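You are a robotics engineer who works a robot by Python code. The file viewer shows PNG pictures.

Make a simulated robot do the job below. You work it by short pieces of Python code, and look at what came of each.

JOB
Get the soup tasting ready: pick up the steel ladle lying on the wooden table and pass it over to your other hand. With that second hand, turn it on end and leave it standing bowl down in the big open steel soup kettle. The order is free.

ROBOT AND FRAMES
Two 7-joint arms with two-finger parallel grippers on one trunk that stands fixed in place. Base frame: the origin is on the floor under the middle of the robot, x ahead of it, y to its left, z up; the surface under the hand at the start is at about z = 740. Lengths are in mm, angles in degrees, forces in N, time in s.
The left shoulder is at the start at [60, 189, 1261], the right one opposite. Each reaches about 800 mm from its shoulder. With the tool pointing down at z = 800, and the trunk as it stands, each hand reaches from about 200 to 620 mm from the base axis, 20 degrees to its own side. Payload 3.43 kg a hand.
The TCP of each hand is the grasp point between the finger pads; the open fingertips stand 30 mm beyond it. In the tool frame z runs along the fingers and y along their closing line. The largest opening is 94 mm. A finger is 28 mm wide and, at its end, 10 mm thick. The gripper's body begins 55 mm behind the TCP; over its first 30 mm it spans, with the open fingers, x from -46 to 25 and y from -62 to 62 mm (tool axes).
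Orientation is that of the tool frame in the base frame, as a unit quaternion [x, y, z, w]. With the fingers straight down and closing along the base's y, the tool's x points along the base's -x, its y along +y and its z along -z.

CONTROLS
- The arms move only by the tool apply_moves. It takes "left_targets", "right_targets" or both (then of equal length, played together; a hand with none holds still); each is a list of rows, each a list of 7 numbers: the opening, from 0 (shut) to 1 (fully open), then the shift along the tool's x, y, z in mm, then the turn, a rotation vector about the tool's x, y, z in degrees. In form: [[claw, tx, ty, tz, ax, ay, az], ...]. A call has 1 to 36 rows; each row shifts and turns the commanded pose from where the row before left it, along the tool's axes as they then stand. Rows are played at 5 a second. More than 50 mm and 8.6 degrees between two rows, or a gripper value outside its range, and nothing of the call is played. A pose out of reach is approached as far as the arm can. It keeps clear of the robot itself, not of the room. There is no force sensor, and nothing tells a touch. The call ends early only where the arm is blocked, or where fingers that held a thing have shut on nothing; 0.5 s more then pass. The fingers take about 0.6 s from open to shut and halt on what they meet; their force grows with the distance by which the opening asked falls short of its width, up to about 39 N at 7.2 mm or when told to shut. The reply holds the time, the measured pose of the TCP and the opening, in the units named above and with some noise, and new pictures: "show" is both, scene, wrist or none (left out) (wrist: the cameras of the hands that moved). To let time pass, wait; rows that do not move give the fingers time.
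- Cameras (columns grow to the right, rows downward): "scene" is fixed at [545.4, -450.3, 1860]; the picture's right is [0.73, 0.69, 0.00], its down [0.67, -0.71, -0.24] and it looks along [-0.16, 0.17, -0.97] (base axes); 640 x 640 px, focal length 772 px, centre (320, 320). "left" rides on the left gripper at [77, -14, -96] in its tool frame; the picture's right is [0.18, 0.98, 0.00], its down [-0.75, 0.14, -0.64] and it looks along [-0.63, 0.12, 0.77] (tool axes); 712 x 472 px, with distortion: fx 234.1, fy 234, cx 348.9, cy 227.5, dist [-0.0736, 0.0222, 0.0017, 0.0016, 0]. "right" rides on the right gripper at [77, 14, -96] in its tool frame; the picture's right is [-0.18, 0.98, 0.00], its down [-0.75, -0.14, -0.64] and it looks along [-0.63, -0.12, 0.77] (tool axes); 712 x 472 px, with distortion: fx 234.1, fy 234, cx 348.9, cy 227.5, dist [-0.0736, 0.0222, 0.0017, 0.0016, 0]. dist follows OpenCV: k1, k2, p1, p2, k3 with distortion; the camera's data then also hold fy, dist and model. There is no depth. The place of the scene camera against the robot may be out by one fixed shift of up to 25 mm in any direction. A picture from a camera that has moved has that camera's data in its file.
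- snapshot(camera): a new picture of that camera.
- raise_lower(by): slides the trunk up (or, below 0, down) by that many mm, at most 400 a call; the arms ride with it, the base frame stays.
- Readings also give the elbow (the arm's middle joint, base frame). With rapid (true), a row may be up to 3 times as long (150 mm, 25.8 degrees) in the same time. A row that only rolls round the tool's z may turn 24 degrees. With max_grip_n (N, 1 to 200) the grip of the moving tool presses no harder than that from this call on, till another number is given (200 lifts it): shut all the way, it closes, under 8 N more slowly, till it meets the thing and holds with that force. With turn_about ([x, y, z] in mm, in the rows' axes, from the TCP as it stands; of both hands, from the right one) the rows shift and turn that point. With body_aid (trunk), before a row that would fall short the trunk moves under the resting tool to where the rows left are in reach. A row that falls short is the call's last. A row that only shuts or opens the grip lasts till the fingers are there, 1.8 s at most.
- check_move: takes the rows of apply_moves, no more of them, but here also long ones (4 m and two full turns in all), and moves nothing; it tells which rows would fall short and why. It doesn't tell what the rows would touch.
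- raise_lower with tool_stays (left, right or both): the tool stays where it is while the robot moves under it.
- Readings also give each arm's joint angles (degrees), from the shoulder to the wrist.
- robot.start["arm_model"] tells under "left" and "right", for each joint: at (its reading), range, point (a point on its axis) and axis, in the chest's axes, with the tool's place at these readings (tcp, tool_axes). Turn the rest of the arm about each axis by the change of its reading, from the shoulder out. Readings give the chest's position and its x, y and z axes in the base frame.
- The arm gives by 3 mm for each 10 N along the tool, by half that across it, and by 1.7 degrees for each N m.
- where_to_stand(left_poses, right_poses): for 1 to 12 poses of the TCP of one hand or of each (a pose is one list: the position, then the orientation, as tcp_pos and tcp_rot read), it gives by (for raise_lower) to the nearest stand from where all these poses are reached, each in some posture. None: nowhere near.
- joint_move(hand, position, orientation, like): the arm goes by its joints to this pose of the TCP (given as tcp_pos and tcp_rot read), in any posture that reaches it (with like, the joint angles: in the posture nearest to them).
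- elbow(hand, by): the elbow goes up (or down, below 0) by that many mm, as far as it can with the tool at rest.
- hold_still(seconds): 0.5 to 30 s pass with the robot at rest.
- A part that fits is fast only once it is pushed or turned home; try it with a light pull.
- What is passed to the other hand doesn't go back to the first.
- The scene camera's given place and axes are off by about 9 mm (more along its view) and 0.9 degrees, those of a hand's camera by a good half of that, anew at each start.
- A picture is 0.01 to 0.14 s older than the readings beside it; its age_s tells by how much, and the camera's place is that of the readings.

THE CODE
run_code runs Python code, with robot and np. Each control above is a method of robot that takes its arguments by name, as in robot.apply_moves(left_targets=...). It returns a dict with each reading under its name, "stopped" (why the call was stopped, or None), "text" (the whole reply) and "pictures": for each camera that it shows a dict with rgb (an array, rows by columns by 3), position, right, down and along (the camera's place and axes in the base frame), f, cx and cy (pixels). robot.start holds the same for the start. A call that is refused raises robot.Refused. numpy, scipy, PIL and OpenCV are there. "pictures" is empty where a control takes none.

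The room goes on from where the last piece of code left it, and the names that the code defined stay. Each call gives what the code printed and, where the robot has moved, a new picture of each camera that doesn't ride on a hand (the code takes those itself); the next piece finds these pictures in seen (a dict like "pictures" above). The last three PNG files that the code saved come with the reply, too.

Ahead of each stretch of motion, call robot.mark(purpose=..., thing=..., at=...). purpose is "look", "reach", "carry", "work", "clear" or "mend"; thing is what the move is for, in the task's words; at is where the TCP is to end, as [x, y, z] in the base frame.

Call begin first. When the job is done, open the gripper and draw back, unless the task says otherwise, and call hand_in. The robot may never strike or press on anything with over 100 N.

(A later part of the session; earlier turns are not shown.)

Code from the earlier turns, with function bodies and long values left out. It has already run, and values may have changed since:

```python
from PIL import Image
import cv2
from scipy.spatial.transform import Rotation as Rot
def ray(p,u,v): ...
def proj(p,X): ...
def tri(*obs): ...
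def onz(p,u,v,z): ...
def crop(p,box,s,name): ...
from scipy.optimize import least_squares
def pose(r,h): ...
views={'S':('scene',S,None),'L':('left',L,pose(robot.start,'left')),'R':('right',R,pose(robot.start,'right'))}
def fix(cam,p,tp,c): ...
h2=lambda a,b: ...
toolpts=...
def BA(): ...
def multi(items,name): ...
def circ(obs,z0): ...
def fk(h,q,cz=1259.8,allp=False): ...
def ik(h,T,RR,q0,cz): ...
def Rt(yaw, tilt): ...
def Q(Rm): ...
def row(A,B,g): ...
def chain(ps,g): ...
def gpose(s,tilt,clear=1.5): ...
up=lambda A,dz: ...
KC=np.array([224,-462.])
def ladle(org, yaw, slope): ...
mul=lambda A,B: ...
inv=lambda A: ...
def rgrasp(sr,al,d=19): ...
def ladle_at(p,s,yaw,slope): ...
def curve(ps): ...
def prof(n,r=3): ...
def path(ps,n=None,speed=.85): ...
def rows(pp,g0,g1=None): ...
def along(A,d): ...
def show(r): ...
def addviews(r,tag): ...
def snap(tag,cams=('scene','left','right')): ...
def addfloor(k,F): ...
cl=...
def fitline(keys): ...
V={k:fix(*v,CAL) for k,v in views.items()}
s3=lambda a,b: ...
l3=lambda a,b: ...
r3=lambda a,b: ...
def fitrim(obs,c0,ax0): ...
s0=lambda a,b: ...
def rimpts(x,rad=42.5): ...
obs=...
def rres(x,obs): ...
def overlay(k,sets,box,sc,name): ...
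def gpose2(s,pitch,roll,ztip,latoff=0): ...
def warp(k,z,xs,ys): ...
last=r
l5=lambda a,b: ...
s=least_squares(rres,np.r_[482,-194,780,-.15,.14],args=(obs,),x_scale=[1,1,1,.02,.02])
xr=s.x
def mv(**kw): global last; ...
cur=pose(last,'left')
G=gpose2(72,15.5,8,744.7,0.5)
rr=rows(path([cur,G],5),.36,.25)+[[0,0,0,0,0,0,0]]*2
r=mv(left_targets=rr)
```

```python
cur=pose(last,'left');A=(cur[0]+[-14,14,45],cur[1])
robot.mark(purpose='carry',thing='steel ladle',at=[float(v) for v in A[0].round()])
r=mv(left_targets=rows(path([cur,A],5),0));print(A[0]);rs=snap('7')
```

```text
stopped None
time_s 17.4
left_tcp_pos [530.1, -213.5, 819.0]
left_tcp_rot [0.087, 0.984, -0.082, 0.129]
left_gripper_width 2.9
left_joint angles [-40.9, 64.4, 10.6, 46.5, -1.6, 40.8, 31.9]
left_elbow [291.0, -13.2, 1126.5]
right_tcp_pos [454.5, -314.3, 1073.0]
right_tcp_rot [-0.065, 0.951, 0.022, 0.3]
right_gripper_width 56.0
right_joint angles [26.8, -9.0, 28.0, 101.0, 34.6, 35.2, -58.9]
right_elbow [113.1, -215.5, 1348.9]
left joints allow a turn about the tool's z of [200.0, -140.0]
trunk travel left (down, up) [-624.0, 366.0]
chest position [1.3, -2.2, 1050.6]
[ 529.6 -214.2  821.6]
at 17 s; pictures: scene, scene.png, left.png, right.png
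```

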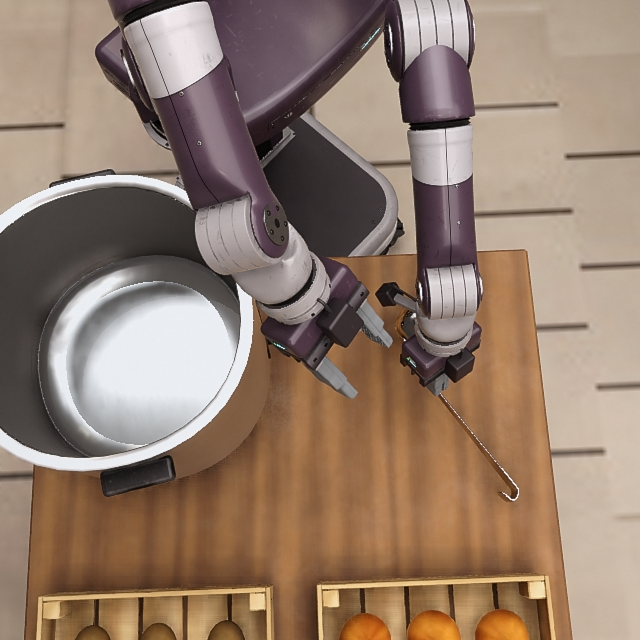

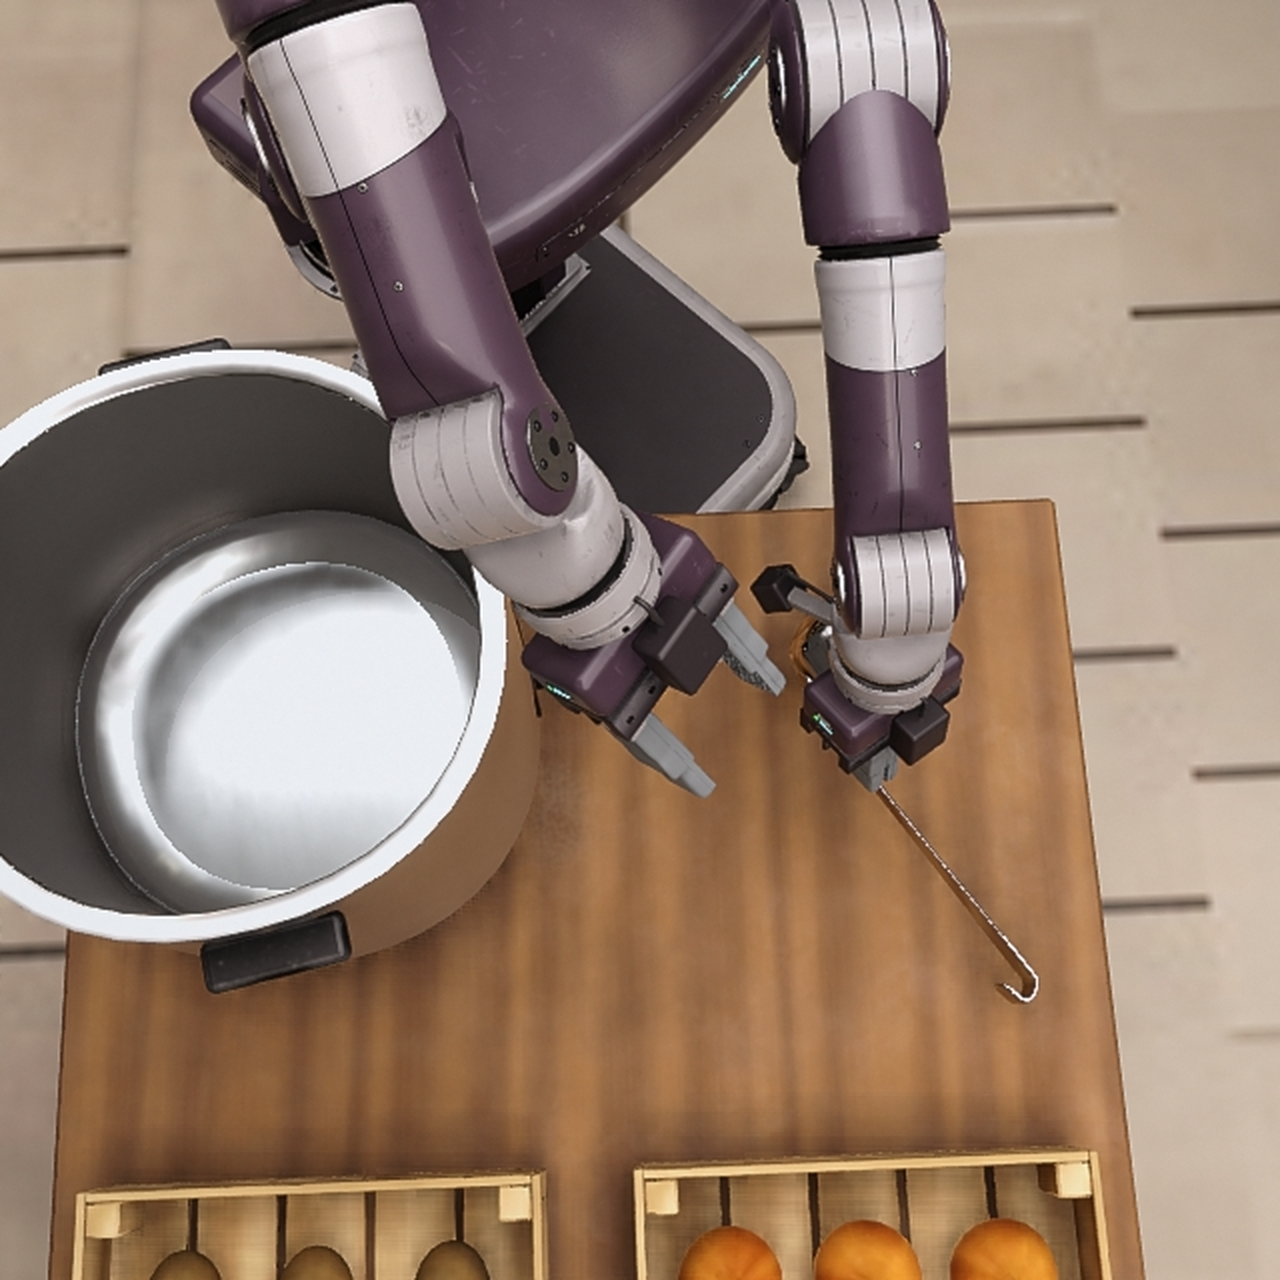

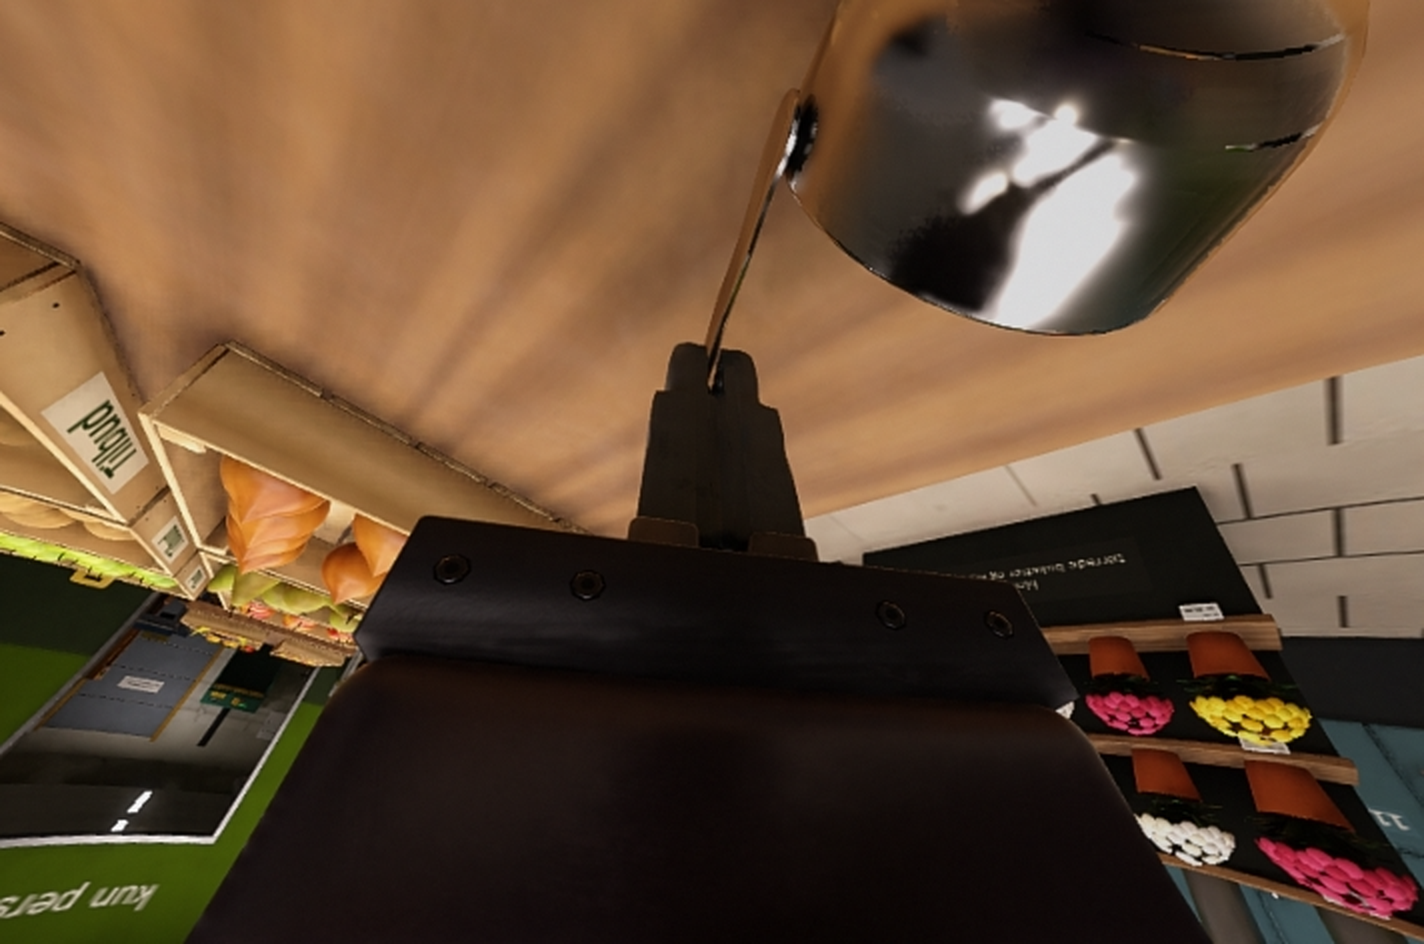

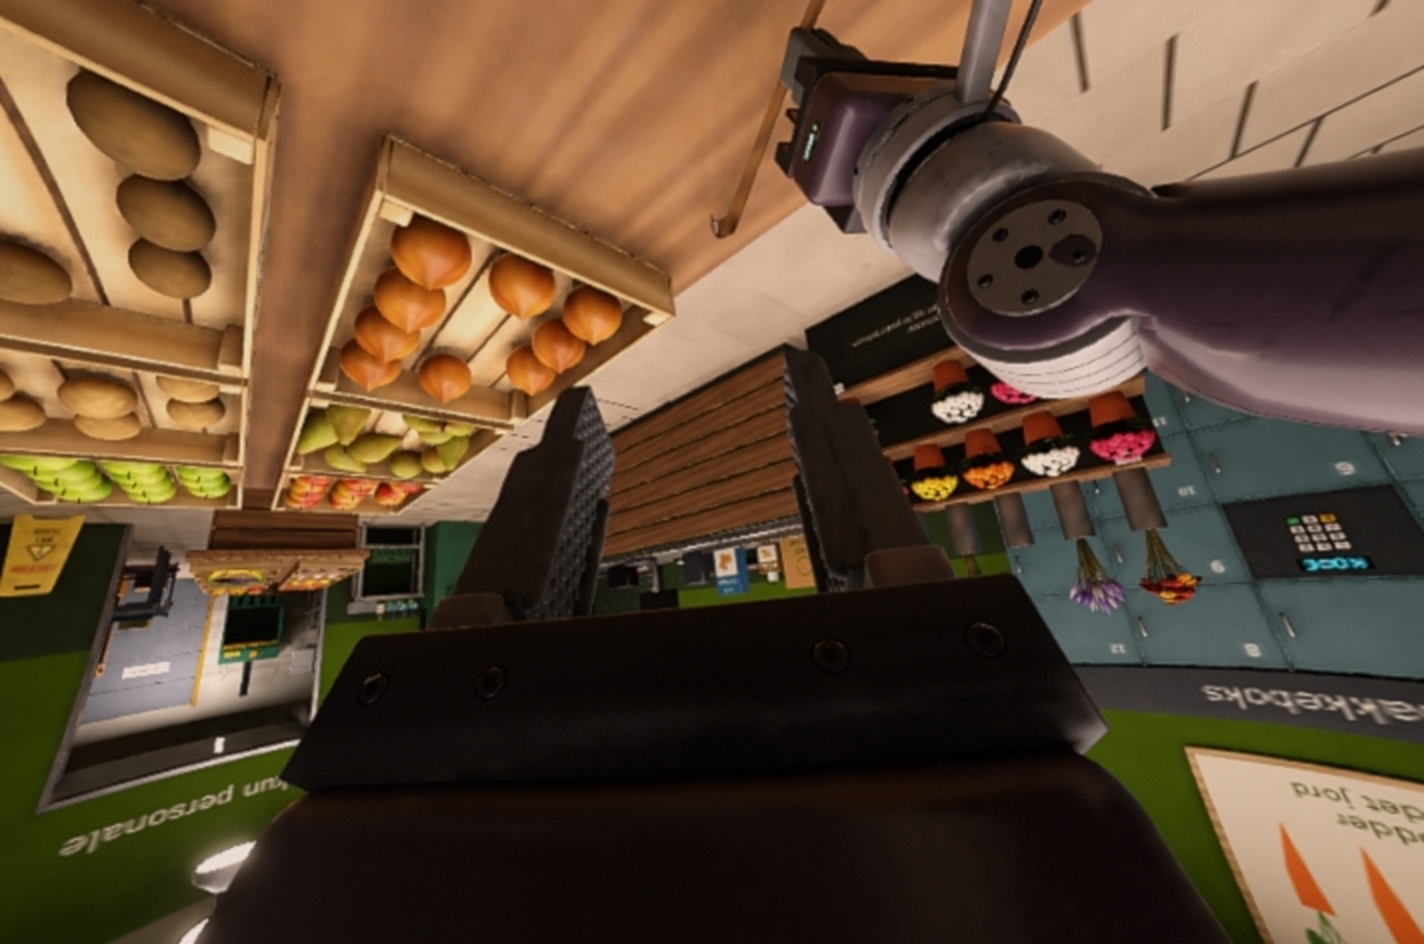

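```python
crop(V['S7'],(425,380,535,515),8,'a.png');crop(V['R7'],(340,0,430,130),8,'b.png');crop(V['L7'],(320,30,430,230),6,'c.png')
```

```text
at 17 s; pictures: a.png, b.png, c.png
```

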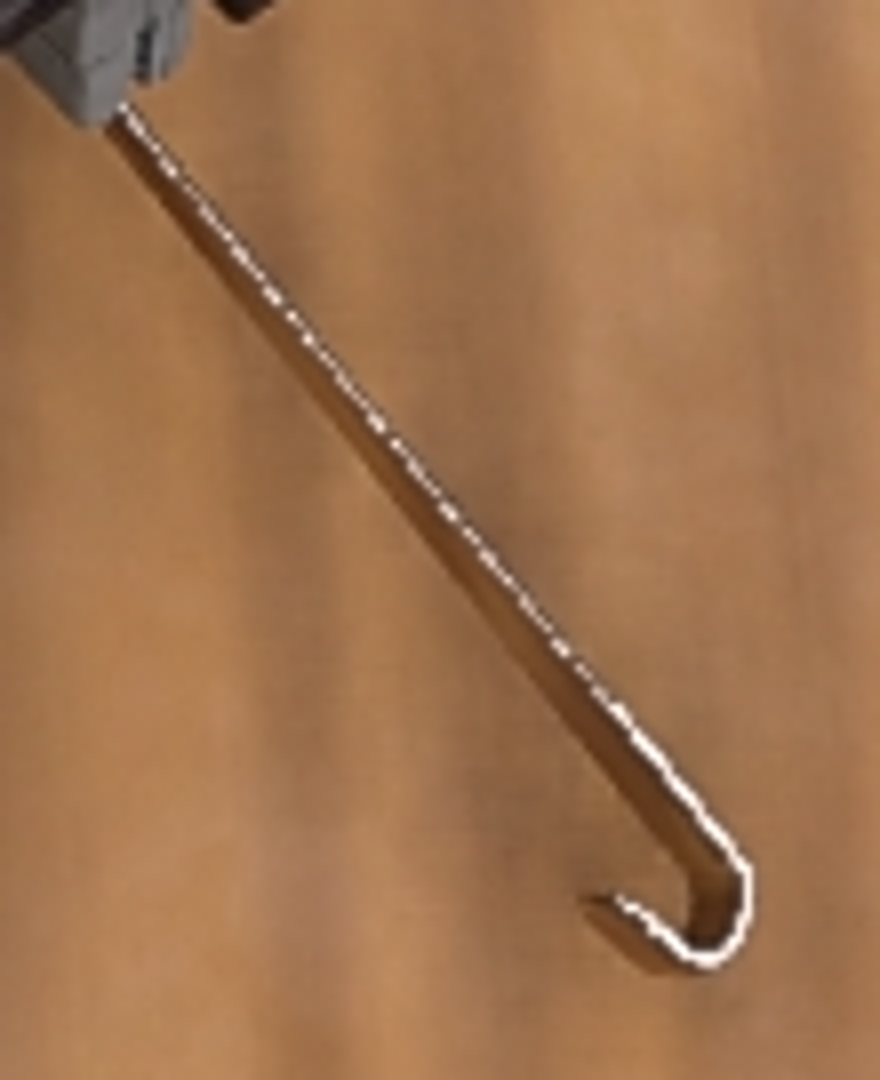

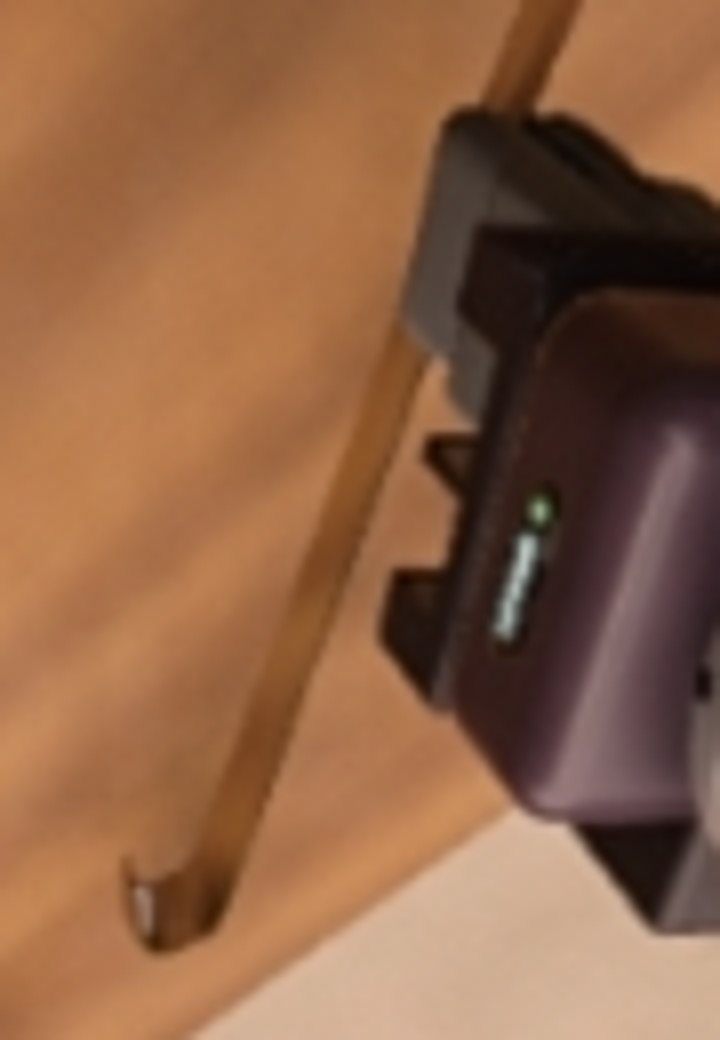

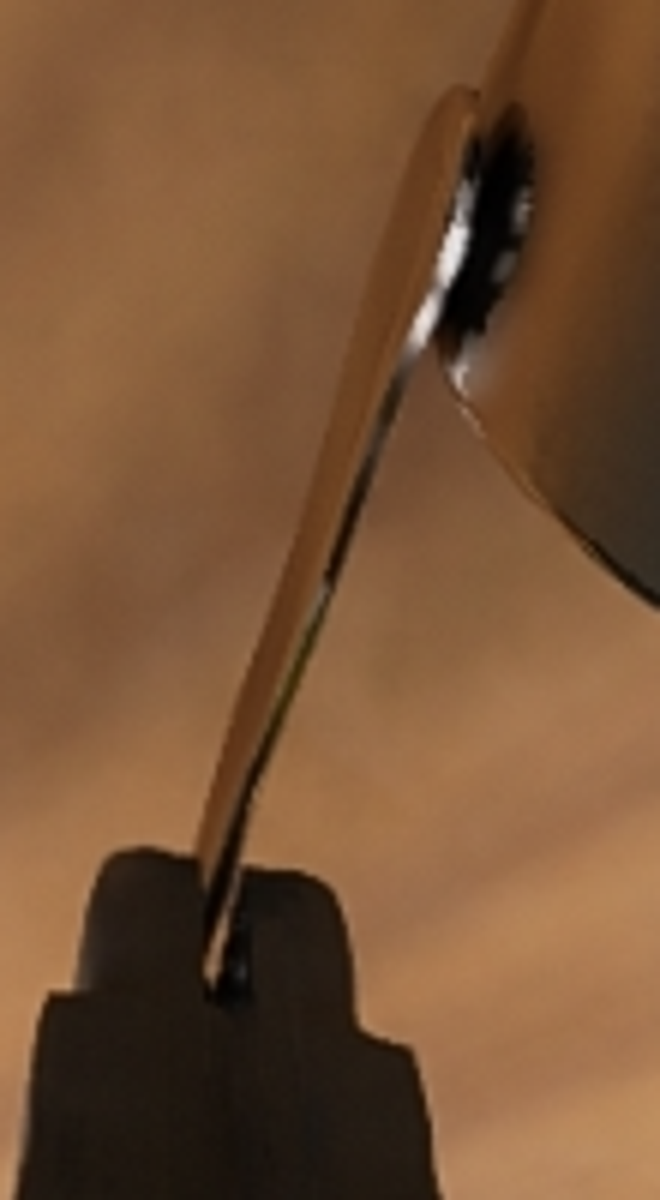

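```python
cur=pose(last,'left');toL=lambda X:(cur[1].T@(np.array(X)-cur[0])).round(1)
s7=lambda a,b:(425+a/8,380+b/8);r7=lambda a,b:(340+a/8,b/8);l7=lambda a,b:(320+a/6,30+b/6)
for n,a,b in[('apex top',(740,940),(185,946)),('tip bottom',(583,897),(123,857))]:
    X,e=tri((V['S7'],*s7(*a)),(V['R7'],*r7(*b)));print(n,X,e,toL(X))
def onplane(k,uv,p0,nn):
    o,d=ray(V[k],*uv);return o+d*((p0-o)@nn)/(d@nn)
for n,pts in[('low edge',[(522,0),(485,95),(392,320),(290,600),(200,840)]),('top edge',[(583,0),(535,100),(430,365),(325,640),(232,900)])]:
    print(n,[toL(onplane('R7',r7(*p),cur[0],cur[1][:,1])) for p in pts])
print('S top',[toL(onplane('S7',s7(*p),cur[0],cur[1][:,1])) for p in[(122,105),(378,422),(715,830)]])
print('L7',[toL(onplane('L7',l7(*p),cur[0]+14*cur[1][:,0],cur[1][:,0])) for p in[(198,865),(215,985),(240,868)]])
o7={'L7':[h2(*p) for p in[(792,188),(830,240),(900,290),(980,323),(1060,334),(1135,321)]]}
c0=cur[0]+cur[1]@np.array([72,43,38])
s=least_squares(lambda x:rres(x,o7)+[(x[3]+.1)*20,(x[4]-.09)*20],np.r_[c0,-.1,.09],x_scale=[1,1,1,.02,.02]);print(s.x[:3].round(1),toL(s.x[:3]),np.degrees(s.x[3:]).round(1),np.round(s.fun,1))
for z in(805,820):
    print(z,[toL(onz(V['S7'],*s7(*p),z)) for p in[(715,830),(748,890),(738,943),(700,962),(620,897)]])
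```

```text
apex top [ 721.2 -255.4  768.6] [1.6, 1.6] [-174.6    3.1  101.6]
tip bottom [ 697.8 -268.7  761.3] [0.4, 0.4] [-152.4  -13.3  105.4]
low edge [array([24.6,  0. , 34.1]), array([12.3,  0. , 38.7]), array([-22.6,  -0. ,  53.3]), array([-77.5,  -0. ,  71.2]), array([-141.6,    0. ,   93.3])]
top edge [array([28.8,  0. , 16.3]), array([16. ,  0. , 22.8]), array([-23.2,  -0. ,  35.8]), array([-76.3,  -0. ,  52. ]), array([-142.5,    0. ,   69.8])]
S top [array([-11.7,   0. ,  38.2]), array([-79. ,  -0. ,  53.6]), array([-163.6,   -0. ,   70.1])]
L7 [array([14. , -2.8, 27.7]), array([14. , -1.5,  6.1]), array([14. ,  1.5, 28.6])]
[ 485.  -158.3  774.2] [63.2 51.1 21.7] [-7.4  1.3] [-0.3  1.1 -0.6 -1.1  0.9 -0.1 -0.6 -1.3]
805 [array([-165.1,   -3.2,   61.6]), array([-175.3,   -5. ,   64.8]), array([-180.4,  -11.8,   67.2]), array([-178.9,  -18.7,   67.8]), array([-163.5,  -22.6,   64. ])]
820 [array([-167.6,   -8.6,   47.4]), array([-177.7,  -10.3,   50.5]), array([-182.8,  -17. ,   52.9]), array([-181.2,  -23.8,   53.4]), array([-166. ,  -27.7,   49.7])]
at 17 s; pictures: none, as the robot has not moved
```

```python
last=robot.hold_still(seconds=1.0);print(last['left_gripper_width'],last['left_tcp_pos']);rs=snap('8')
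def cmp(k1,k2,box,sc,name):
    g=[V[k]['rgb'].mean(2)[box[1]:box[3],box[0]:box[2]] for k in(k1,k2)]
    a=np.stack([g[0],g[1],g[1]],2).astype(np.uint8);Image.fromarray(a).resize((a.shape[1]*sc,a.shape[0]*sc),Image.BICUBIC).save(name)
cmp('L7','L8',(300,0,712,240),3,'a.png');cmp('S7','S8',(385,290,535,515),5,'b.png');cmp('R7','R8',(340,0,430,130),6,'c.png')
```

```text
2.9 [530.5, -213.5, 819.8]
at 18 s; pictures: scene, a.png, b.png, c.png
```

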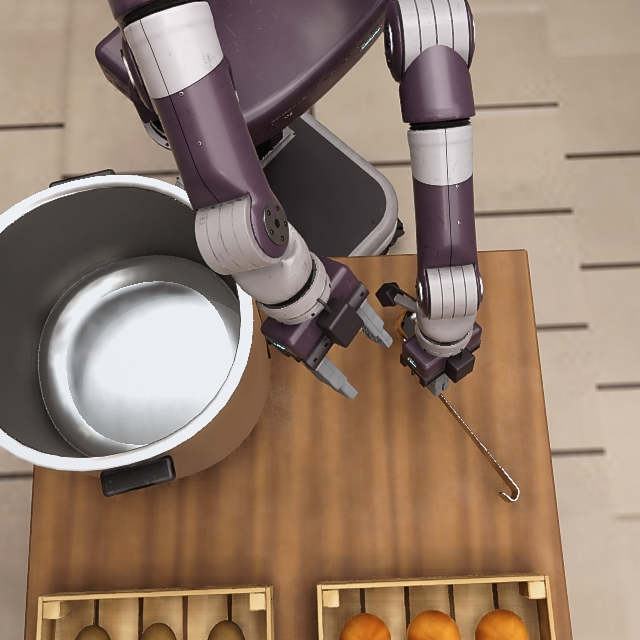

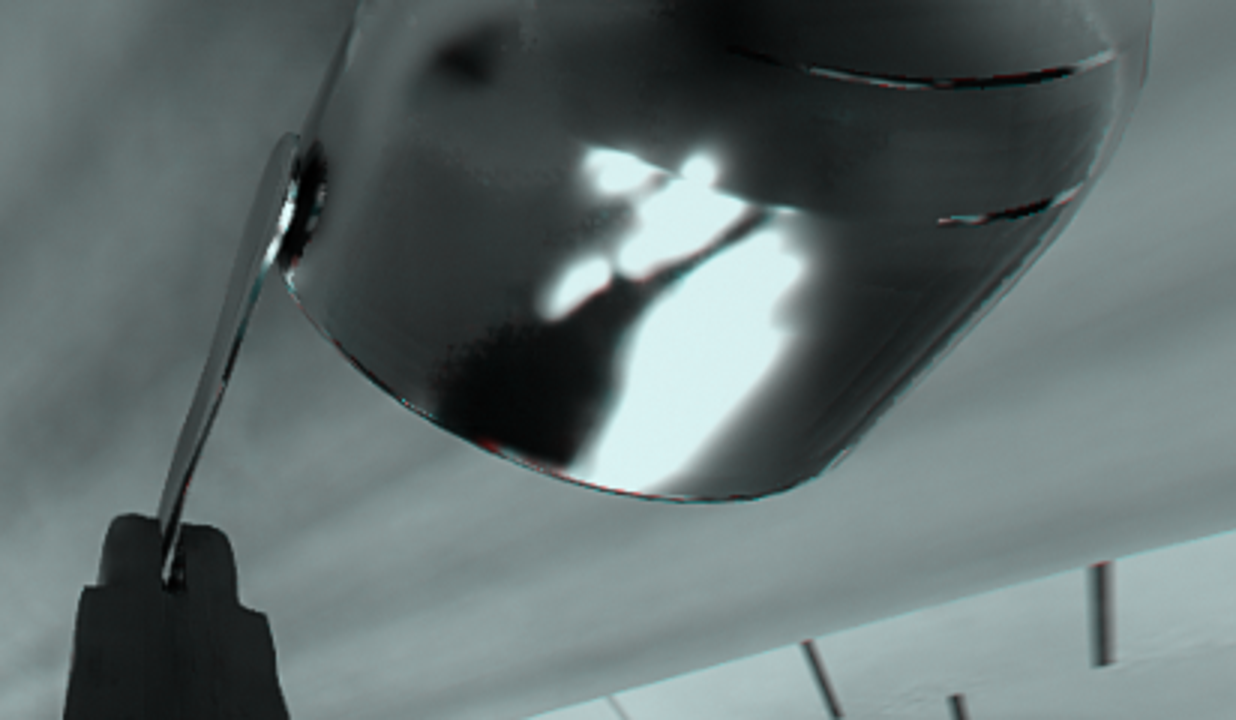

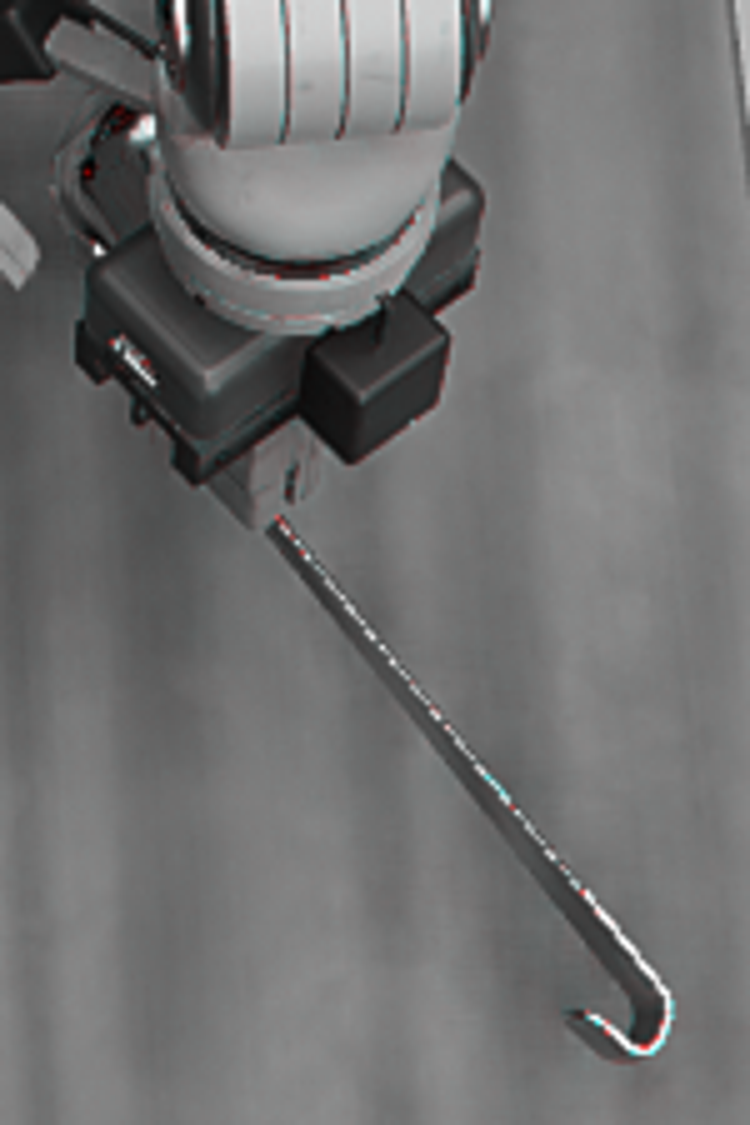

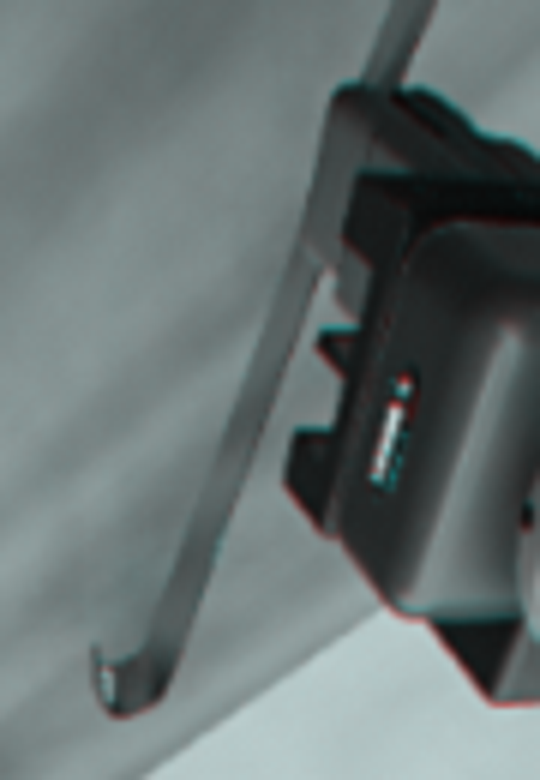

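```python
a=np.radians(17);hh=np.array([-np.cos(a),0,np.sin(a)]);nn=np.array([0,1.,0])
LDinL=(np.array([0,0,24])-72*hh,np.stack([hh,np.cross(nn,hh),nn],1))
def ladle_r(p,s,yaw,slope,roll=0):
    Rm=ladle([0,0,0],yaw,slope)[1]@Rot.from_euler('x',-roll,degrees=True).as_matrix();return np.array(p,float)-s*Rm[:,0],Rm
def model():
    pts=[]
    for s_ in np.linspace(0,246,30):
        w=np.interp(s_,[0,50,246],[8,6,10.5]);pts+=[(s_,w,0),(s_,-w,0)]
    for s_,n_ in[(251,-2),(255,-6),(256,-10),(254,-15),(250,-19),(243,-22),(236,-25)]:pts+=[(s_,10.5,n_),(s_,-10.5,n_)]
    ax=np.array([np.cos(np.radians(5)),0,np.sin(np.radians(5))]);u=np.array([-ax[2],0,ax[0]]);c=43*u
    for d,rad in[(0,42),(28,38),(38,32),(42,22)]:
        for t in np.linspace(0,2*np.pi,24,endpoint=False):pts.append(c-d*ax+rad*(np.cos(t)*u+np.sin(t)*np.array([0,1,0])))
    return np.array(pts,float)
MP=model();app=lambda A,X:X@A[1].T+A[0]
def kclear(X):
    r_=np.linalg.norm(X[:,:2]-KC,axis=1);ri=np.interp(X[:,2],[808,830,1035],[115,143,151])
    return np.hypot(np.maximum(0,np.maximum(ri-r_,r_-168)),np.maximum(0,X[:,2]-1042))
RG=rgrasp(245,46,29)
def carry(LDH,phi,RG,zend=1095,tend=150):
    u=np.array([np.cos(np.radians(phi)),np.sin(np.radians(phi))]);W=lambda t,z:np.r_[KC+t*u,z]
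    y0=np.degrees(np.arctan2(LDH[1][1,0],LDH[1][0,0]))
    ks=[LDH,ladle_r(W(-200,1185)+[15,0,0],245,(y0+phi)/2,17,4),ladle_r(W(0,1262),245,phi,32),ladle_r(W(112,1255),245,phi,48),ladle_r(W(145,1180),245,phi,68),ladle_r(W(tend,zend),245,phi,77)]
    return [mul(k,RG) for k in ks]
for cz in(1330,1370):
    LDH=ladle_r([455,-130,cz-262],245,-97,5,12)
    ql,e=ik('left',*mul(LDH,inv(LDinL)),[-20,10,70,100,0,-70,-90],cz);print('L',ql.round(),round(e,1),mul(LDH,inv(LDinL))[0].round())
    q=np.array([10,10,60,90,60,45,-140.])
    pp=path(carry(LDH,-118,RG));print(len(pp))
    for A in pp[::2]:
        q,e=ik('right',*A,q,cz);c=kclear(app(mul(A,inv(RG)),MP));print('  ',A[0].round(),q.round(),round(e,1),c[:74].min().round(),c[74:].min().round())
```

```text
L [-14.  37.  76.  78. -11. -90. -84.] 0.0 [ 455.   51. 1057.]
24
   [ 455. -131. 1069.] [  10.   36.   47.   69.   50.   55. -127.] 0.0 221.0 459.0
   [ 439. -151. 1085.] [  13.   29.   49.   74.   48.   53. -128.] 0.0 198.0 436.0
   [ 400. -198. 1122.] [  20.   16.   50.   86.   44.   50. -130.] 0.0 150.0 381.0
   [ 360. -249. 1160.] [  29.    5.   50.   95.   37.   50. -131.] 0.0 124.0 322.0
   [ 322. -301. 1196.] [  40.   -3.   47.  100.   30.   52. -131.] 0.0 128.0 264.0
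   [ 286. -356. 1228.] [  50.   -4.   38.  105.   23.   55. -132.] 0.0 155.0 206.0
   [ 249. -417. 1253.] [  60.    6.   18.  112.   17.   55. -134.] 0.0 134.0 142.0
   [ 210. -487. 1266.] [  68.   13.    9.  109.    8.   55. -135.] 0.0 82.0 74.0
   [ 175. -553. 1260.] [  72.   17.    9.  104.   -2.   49. -133.] 0.0 93.0 41.0
   [ 159. -584. 1223.] [  70.   17.   15.  106.  -21.   34. -116.] 0.0 102.0 79.0
   [ 155. -591. 1161.] [ 67.  10.  42.  95. -56.  25. -79.] 0.0 43.0 82.0
   [ 154. -594. 1105.] [ 65.   9.  63.  81. -77.  26. -56.] 0.0 16.0 54.0
L [-14.  37.  76.  78. -11. -90. -84.] 0.0 [ 455.   51. 1097.]
24
   [ 455. -131. 1109.] [  10.   36.   47.   69.   50.   55. -127.] 0.0 228.0 462.0
   [ 437. -152. 1119.] [  13.   30.   49.   74.   48.   52. -129.] 0.0 204.0 437.0
   [ 396. -203. 1143.] [  21.   18.   52.   85.   45.   48. -133.] 0.0 155.0 377.0
   [ 354. -257. 1170.] [  31.    8.   52.   94.   39.   46. -135.] 0.0 126.0 314.0
   [ 316. -310. 1200.] [  42.    0.   50.   99.   32.   47. -136.] 0.0 130.0 253.0
   [ 280. -364. 1230.] [  52.   -4.   47.  101.   24.   50. -135.] 0.0 151.0 195.0
   [ 245. -424. 1254.] [  61.   -4.   44.   97.   16.   53. -135.] 0.0 128.0 134.0
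   [ 207. -494. 1266.] [  68.    0.   41.   91.    8.   53. -135.] 0.0 80.0 68.0
   [ 174. -557. 1258.] [  72.    5.   41.   86.   -3.   47. -132.] 0.0 97.0 42.0
   [ 159. -585. 1221.] [  70.    4.   50.   84.  -22.   34. -115.] 0.0 99.0 82.0
   [ 155. -591. 1159.] [ 67.  -0.  74.  71. -50.  27. -85.] 0.0 42.0 81.0
   [ 154. -594. 1105.] [ 65.   3.  89.  55. -67.  28. -68.] 0.0 16.0 54.0
at 18 s; pictures: none, as the robot has not moved
```

```python
robot.mark(purpose='carry',thing='steel ladle',at=[530,-213,1155])
last=robot.raise_lower(by=335);show(last);rs=snap('9')
cmp('L8','L9',(300,0,712,240),3,'left.png')
```

```text
stopped None
time_s 22.7
left_tcp_pos [530.6, -213.5, 1155.3]
left_tcp_rot [0.087, 0.984, -0.082, 0.129]
left_gripper_width 2.9
left_joint angles [-40.9, 64.1, 11.3, 45.9, -1.6, 41.0, 31.8]
left_elbow [290.7, -8.1, 1462.5]
right_tcp_pos [456.1, -314.4, 1406.6]
right_tcp_rot [-0.064, 0.952, 0.022, 0.299]
right_gripper_width 56.0
right_joint angles [27.0, -8.5, 26.9, 101.9, 34.9, 35.0, -59.4]
right_elbow [115.0, -214.5, 1683.5]
trunk travel left (down, up) [-959.0, 31.0]
chest position [2.5, -2.9, 1386.0]
at 23 s; pictures: scene, scene.png, right.png, left.png
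```

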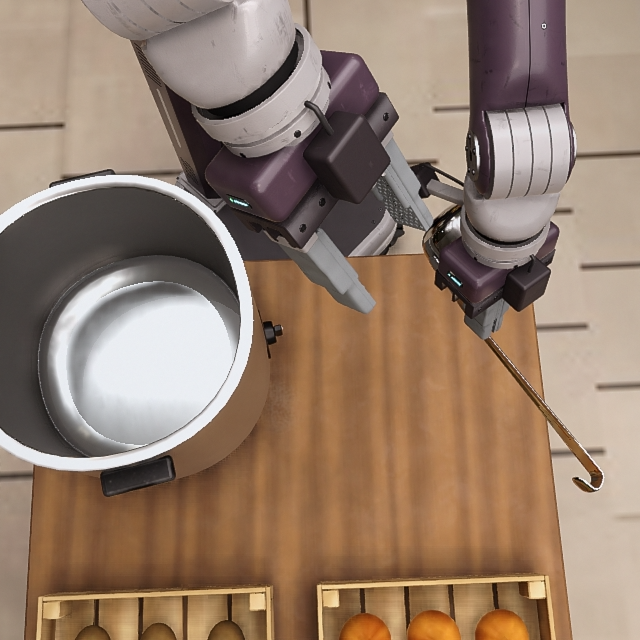

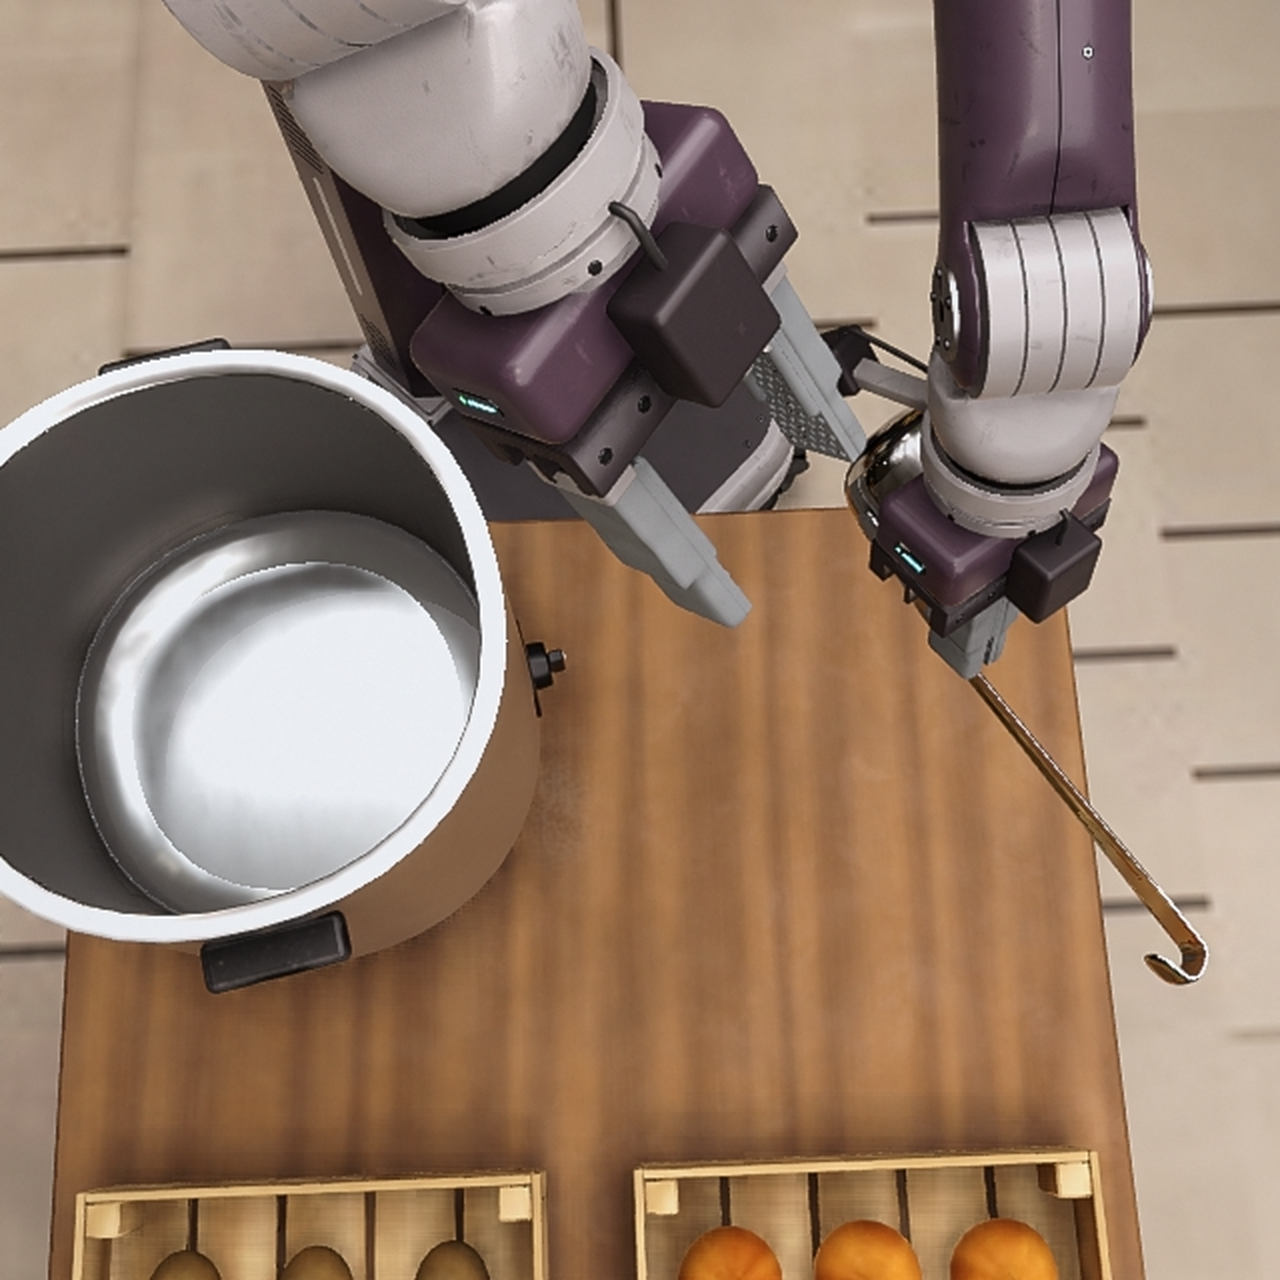

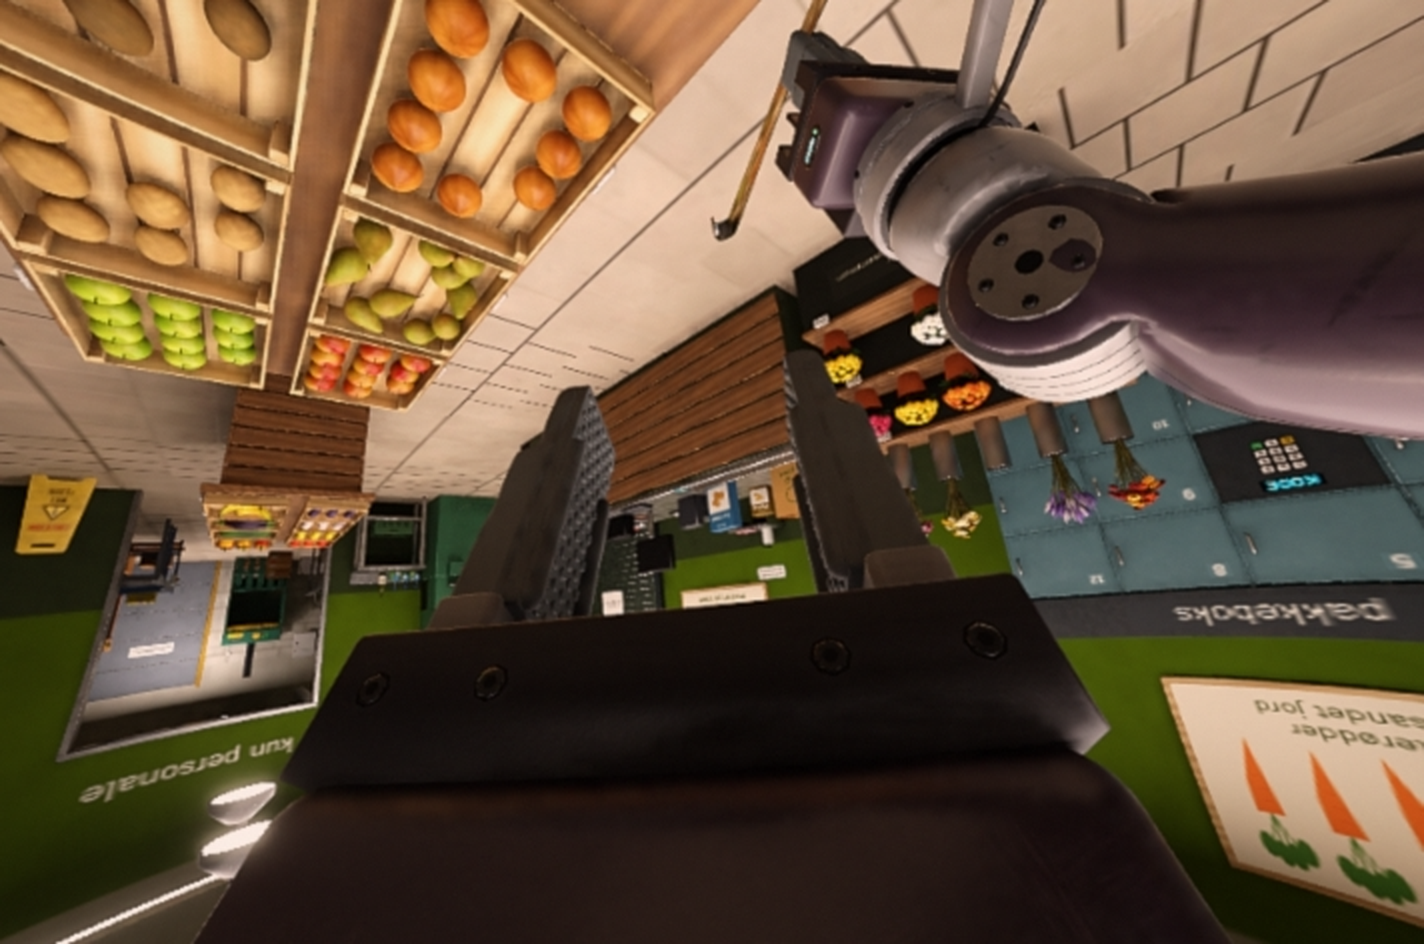

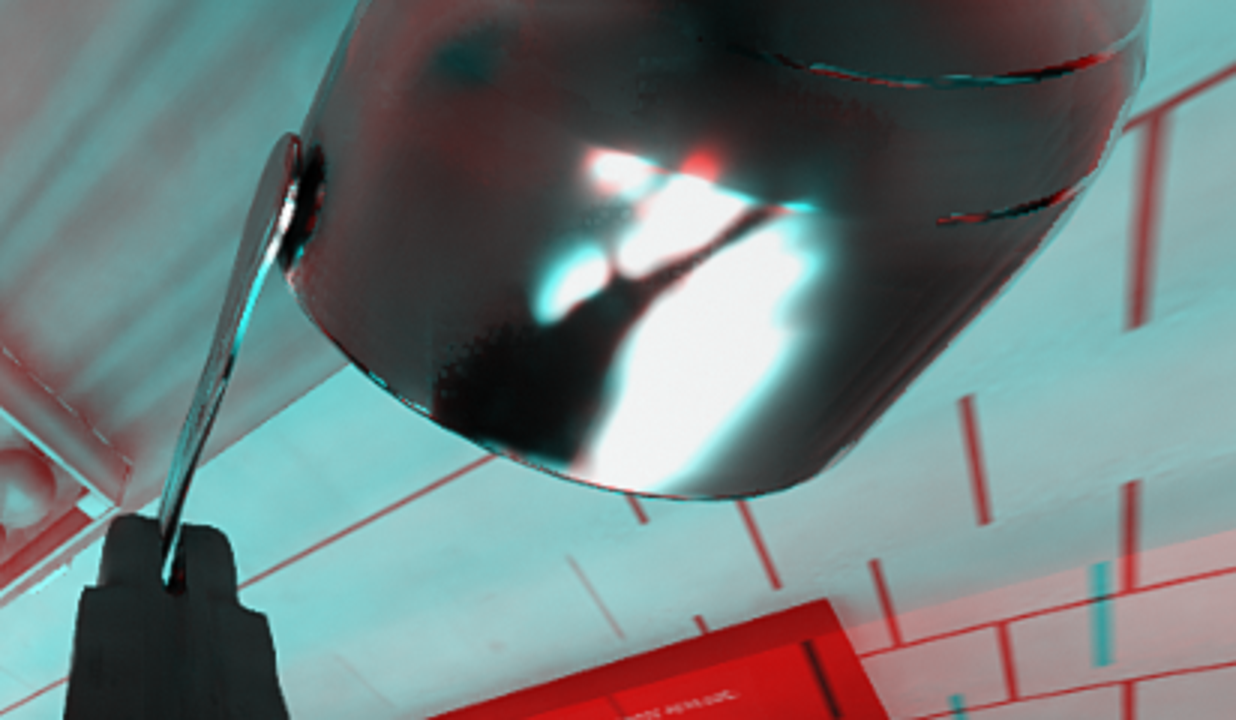

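```python
for k,hk,pts in[('S9','R9',[(605,456),(644,404),(771,232)]),('S3','R3',[(630,720),(651,689),(726,588)]),('S1','R1',[(572,676),(593,644),(668,538)])]:
    for y,uv in zip((-39,-21.4,39),pts):
        toolpts.append((k,hk,(-24.3,y,-62.5),h2(*uv)))
CAL=BA();V={k:fix(*v,CAL) for k,v in views.items()}
for k,hk,pt,uv in toolpts[8:]:
    t,Rm=views[hk][2];print(k,pt,(proj(V[k],t+Rm@np.array(pt))[0]-uv).round(1))
def inframe(k,A):
    q=dict(V[k]);q['position']=A[1].T@(q['position']-A[0])
    for n in('right','down','along'):q[n]=A[1].T@q[n]
    return q
a7=inframe('S7',views['L7'][2]);a9=inframe('S9',views['L9'][2]);ar=inframe('R7',views['L7'][2])
print('apex top',tri((a7,*s7(738,943)),(a9,*h2(1202,972))),tri((a7,*s7(738,943)),(a9,*h2(1202,972)),(ar,*r7(185,946))))
print('model',app(LDinL,np.array([256,-10.5,-10.])))
cur=pose(last,'left');fing=np.array([[sx*14,y,30] for sx in(1,-1) for y in(-1.5,1.5)])
overlay('S9',[app(mul(cur,LDinL),MP),app(cur,fing)],(410,190,620,500),4,'a.png');overlay('R9',[app(mul(cur,LDinL),MP),app(cur,fing)],(340,0,430,130),8,'b.png');overlay('L9',[app(mul(cur,LDinL),MP),app(cur,fing)],(300,0,712,240),3,'c.png')
```

```text
cal [[ 13.26  -7.01 -10.77   1.26  -0.64   0.97]
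 [  1.59  -1.97  -2.12  -0.6   -0.56   0.2 ]
 [  1.12   1.24   6.63   0.55   0.35  -0.48]] [ 23.4 -62.6  21.7  39.5] rms 0.79 max 3.4
corner [501.8  46.4 731.6] [1.1 1.2 1.7]
crateTop [ 805.1 -313.3  797.9] [1.6 1.1 2. ]
crateBot [ 803.6 -313.5  743.4] [2.4 1.3 2.1]
c2top [ 594.4 -522.9  801.6] [1.  1.2 1. ]
c2bot [ 596.1 -522.5  743.4] [1.1 1.2 1.2]
k2top [ 551.2 -563.   802.6] [0.9 1.3 1.5]
S (-14, 47.1, 30) [-0.6  1.1]
S (-14, -47.1, 30) [ 1.7 -0.2]
S9 (-24.3, -39, -62.5) [ 0.9 -0.3]
S9 (-24.3, -21.4, -62.5) [ 0.6 -0.1]
S9 (-24.3, 39, -62.5) [0.3 0.9]
S3 (-24.3, -39, -62.5) [-0.3 -0.4]
S3 (-24.3, -21.4, -62.5) [-0.2  0.1]
S3 (-24.3, 39, -62.5) [-2.1  0.1]
S1 (-24.3, -39, -62.5) [-1.  -1.4]
S1 (-24.3, -21.4, -62.5) [-0.4 -0.9]
S1 (-24.3, 39, -62.5) [-0.4  0.1]
apex top (array([-173.1,   -1.1,  100.4]), [0.4, 0.4]) (array([-172.9,    0.7,  101.4]), [1.2, 1.6, 2.7])
model [-179.029978    -10.           67.75519373]
at 23 s; pictures: a.png, b.png, c.png
```

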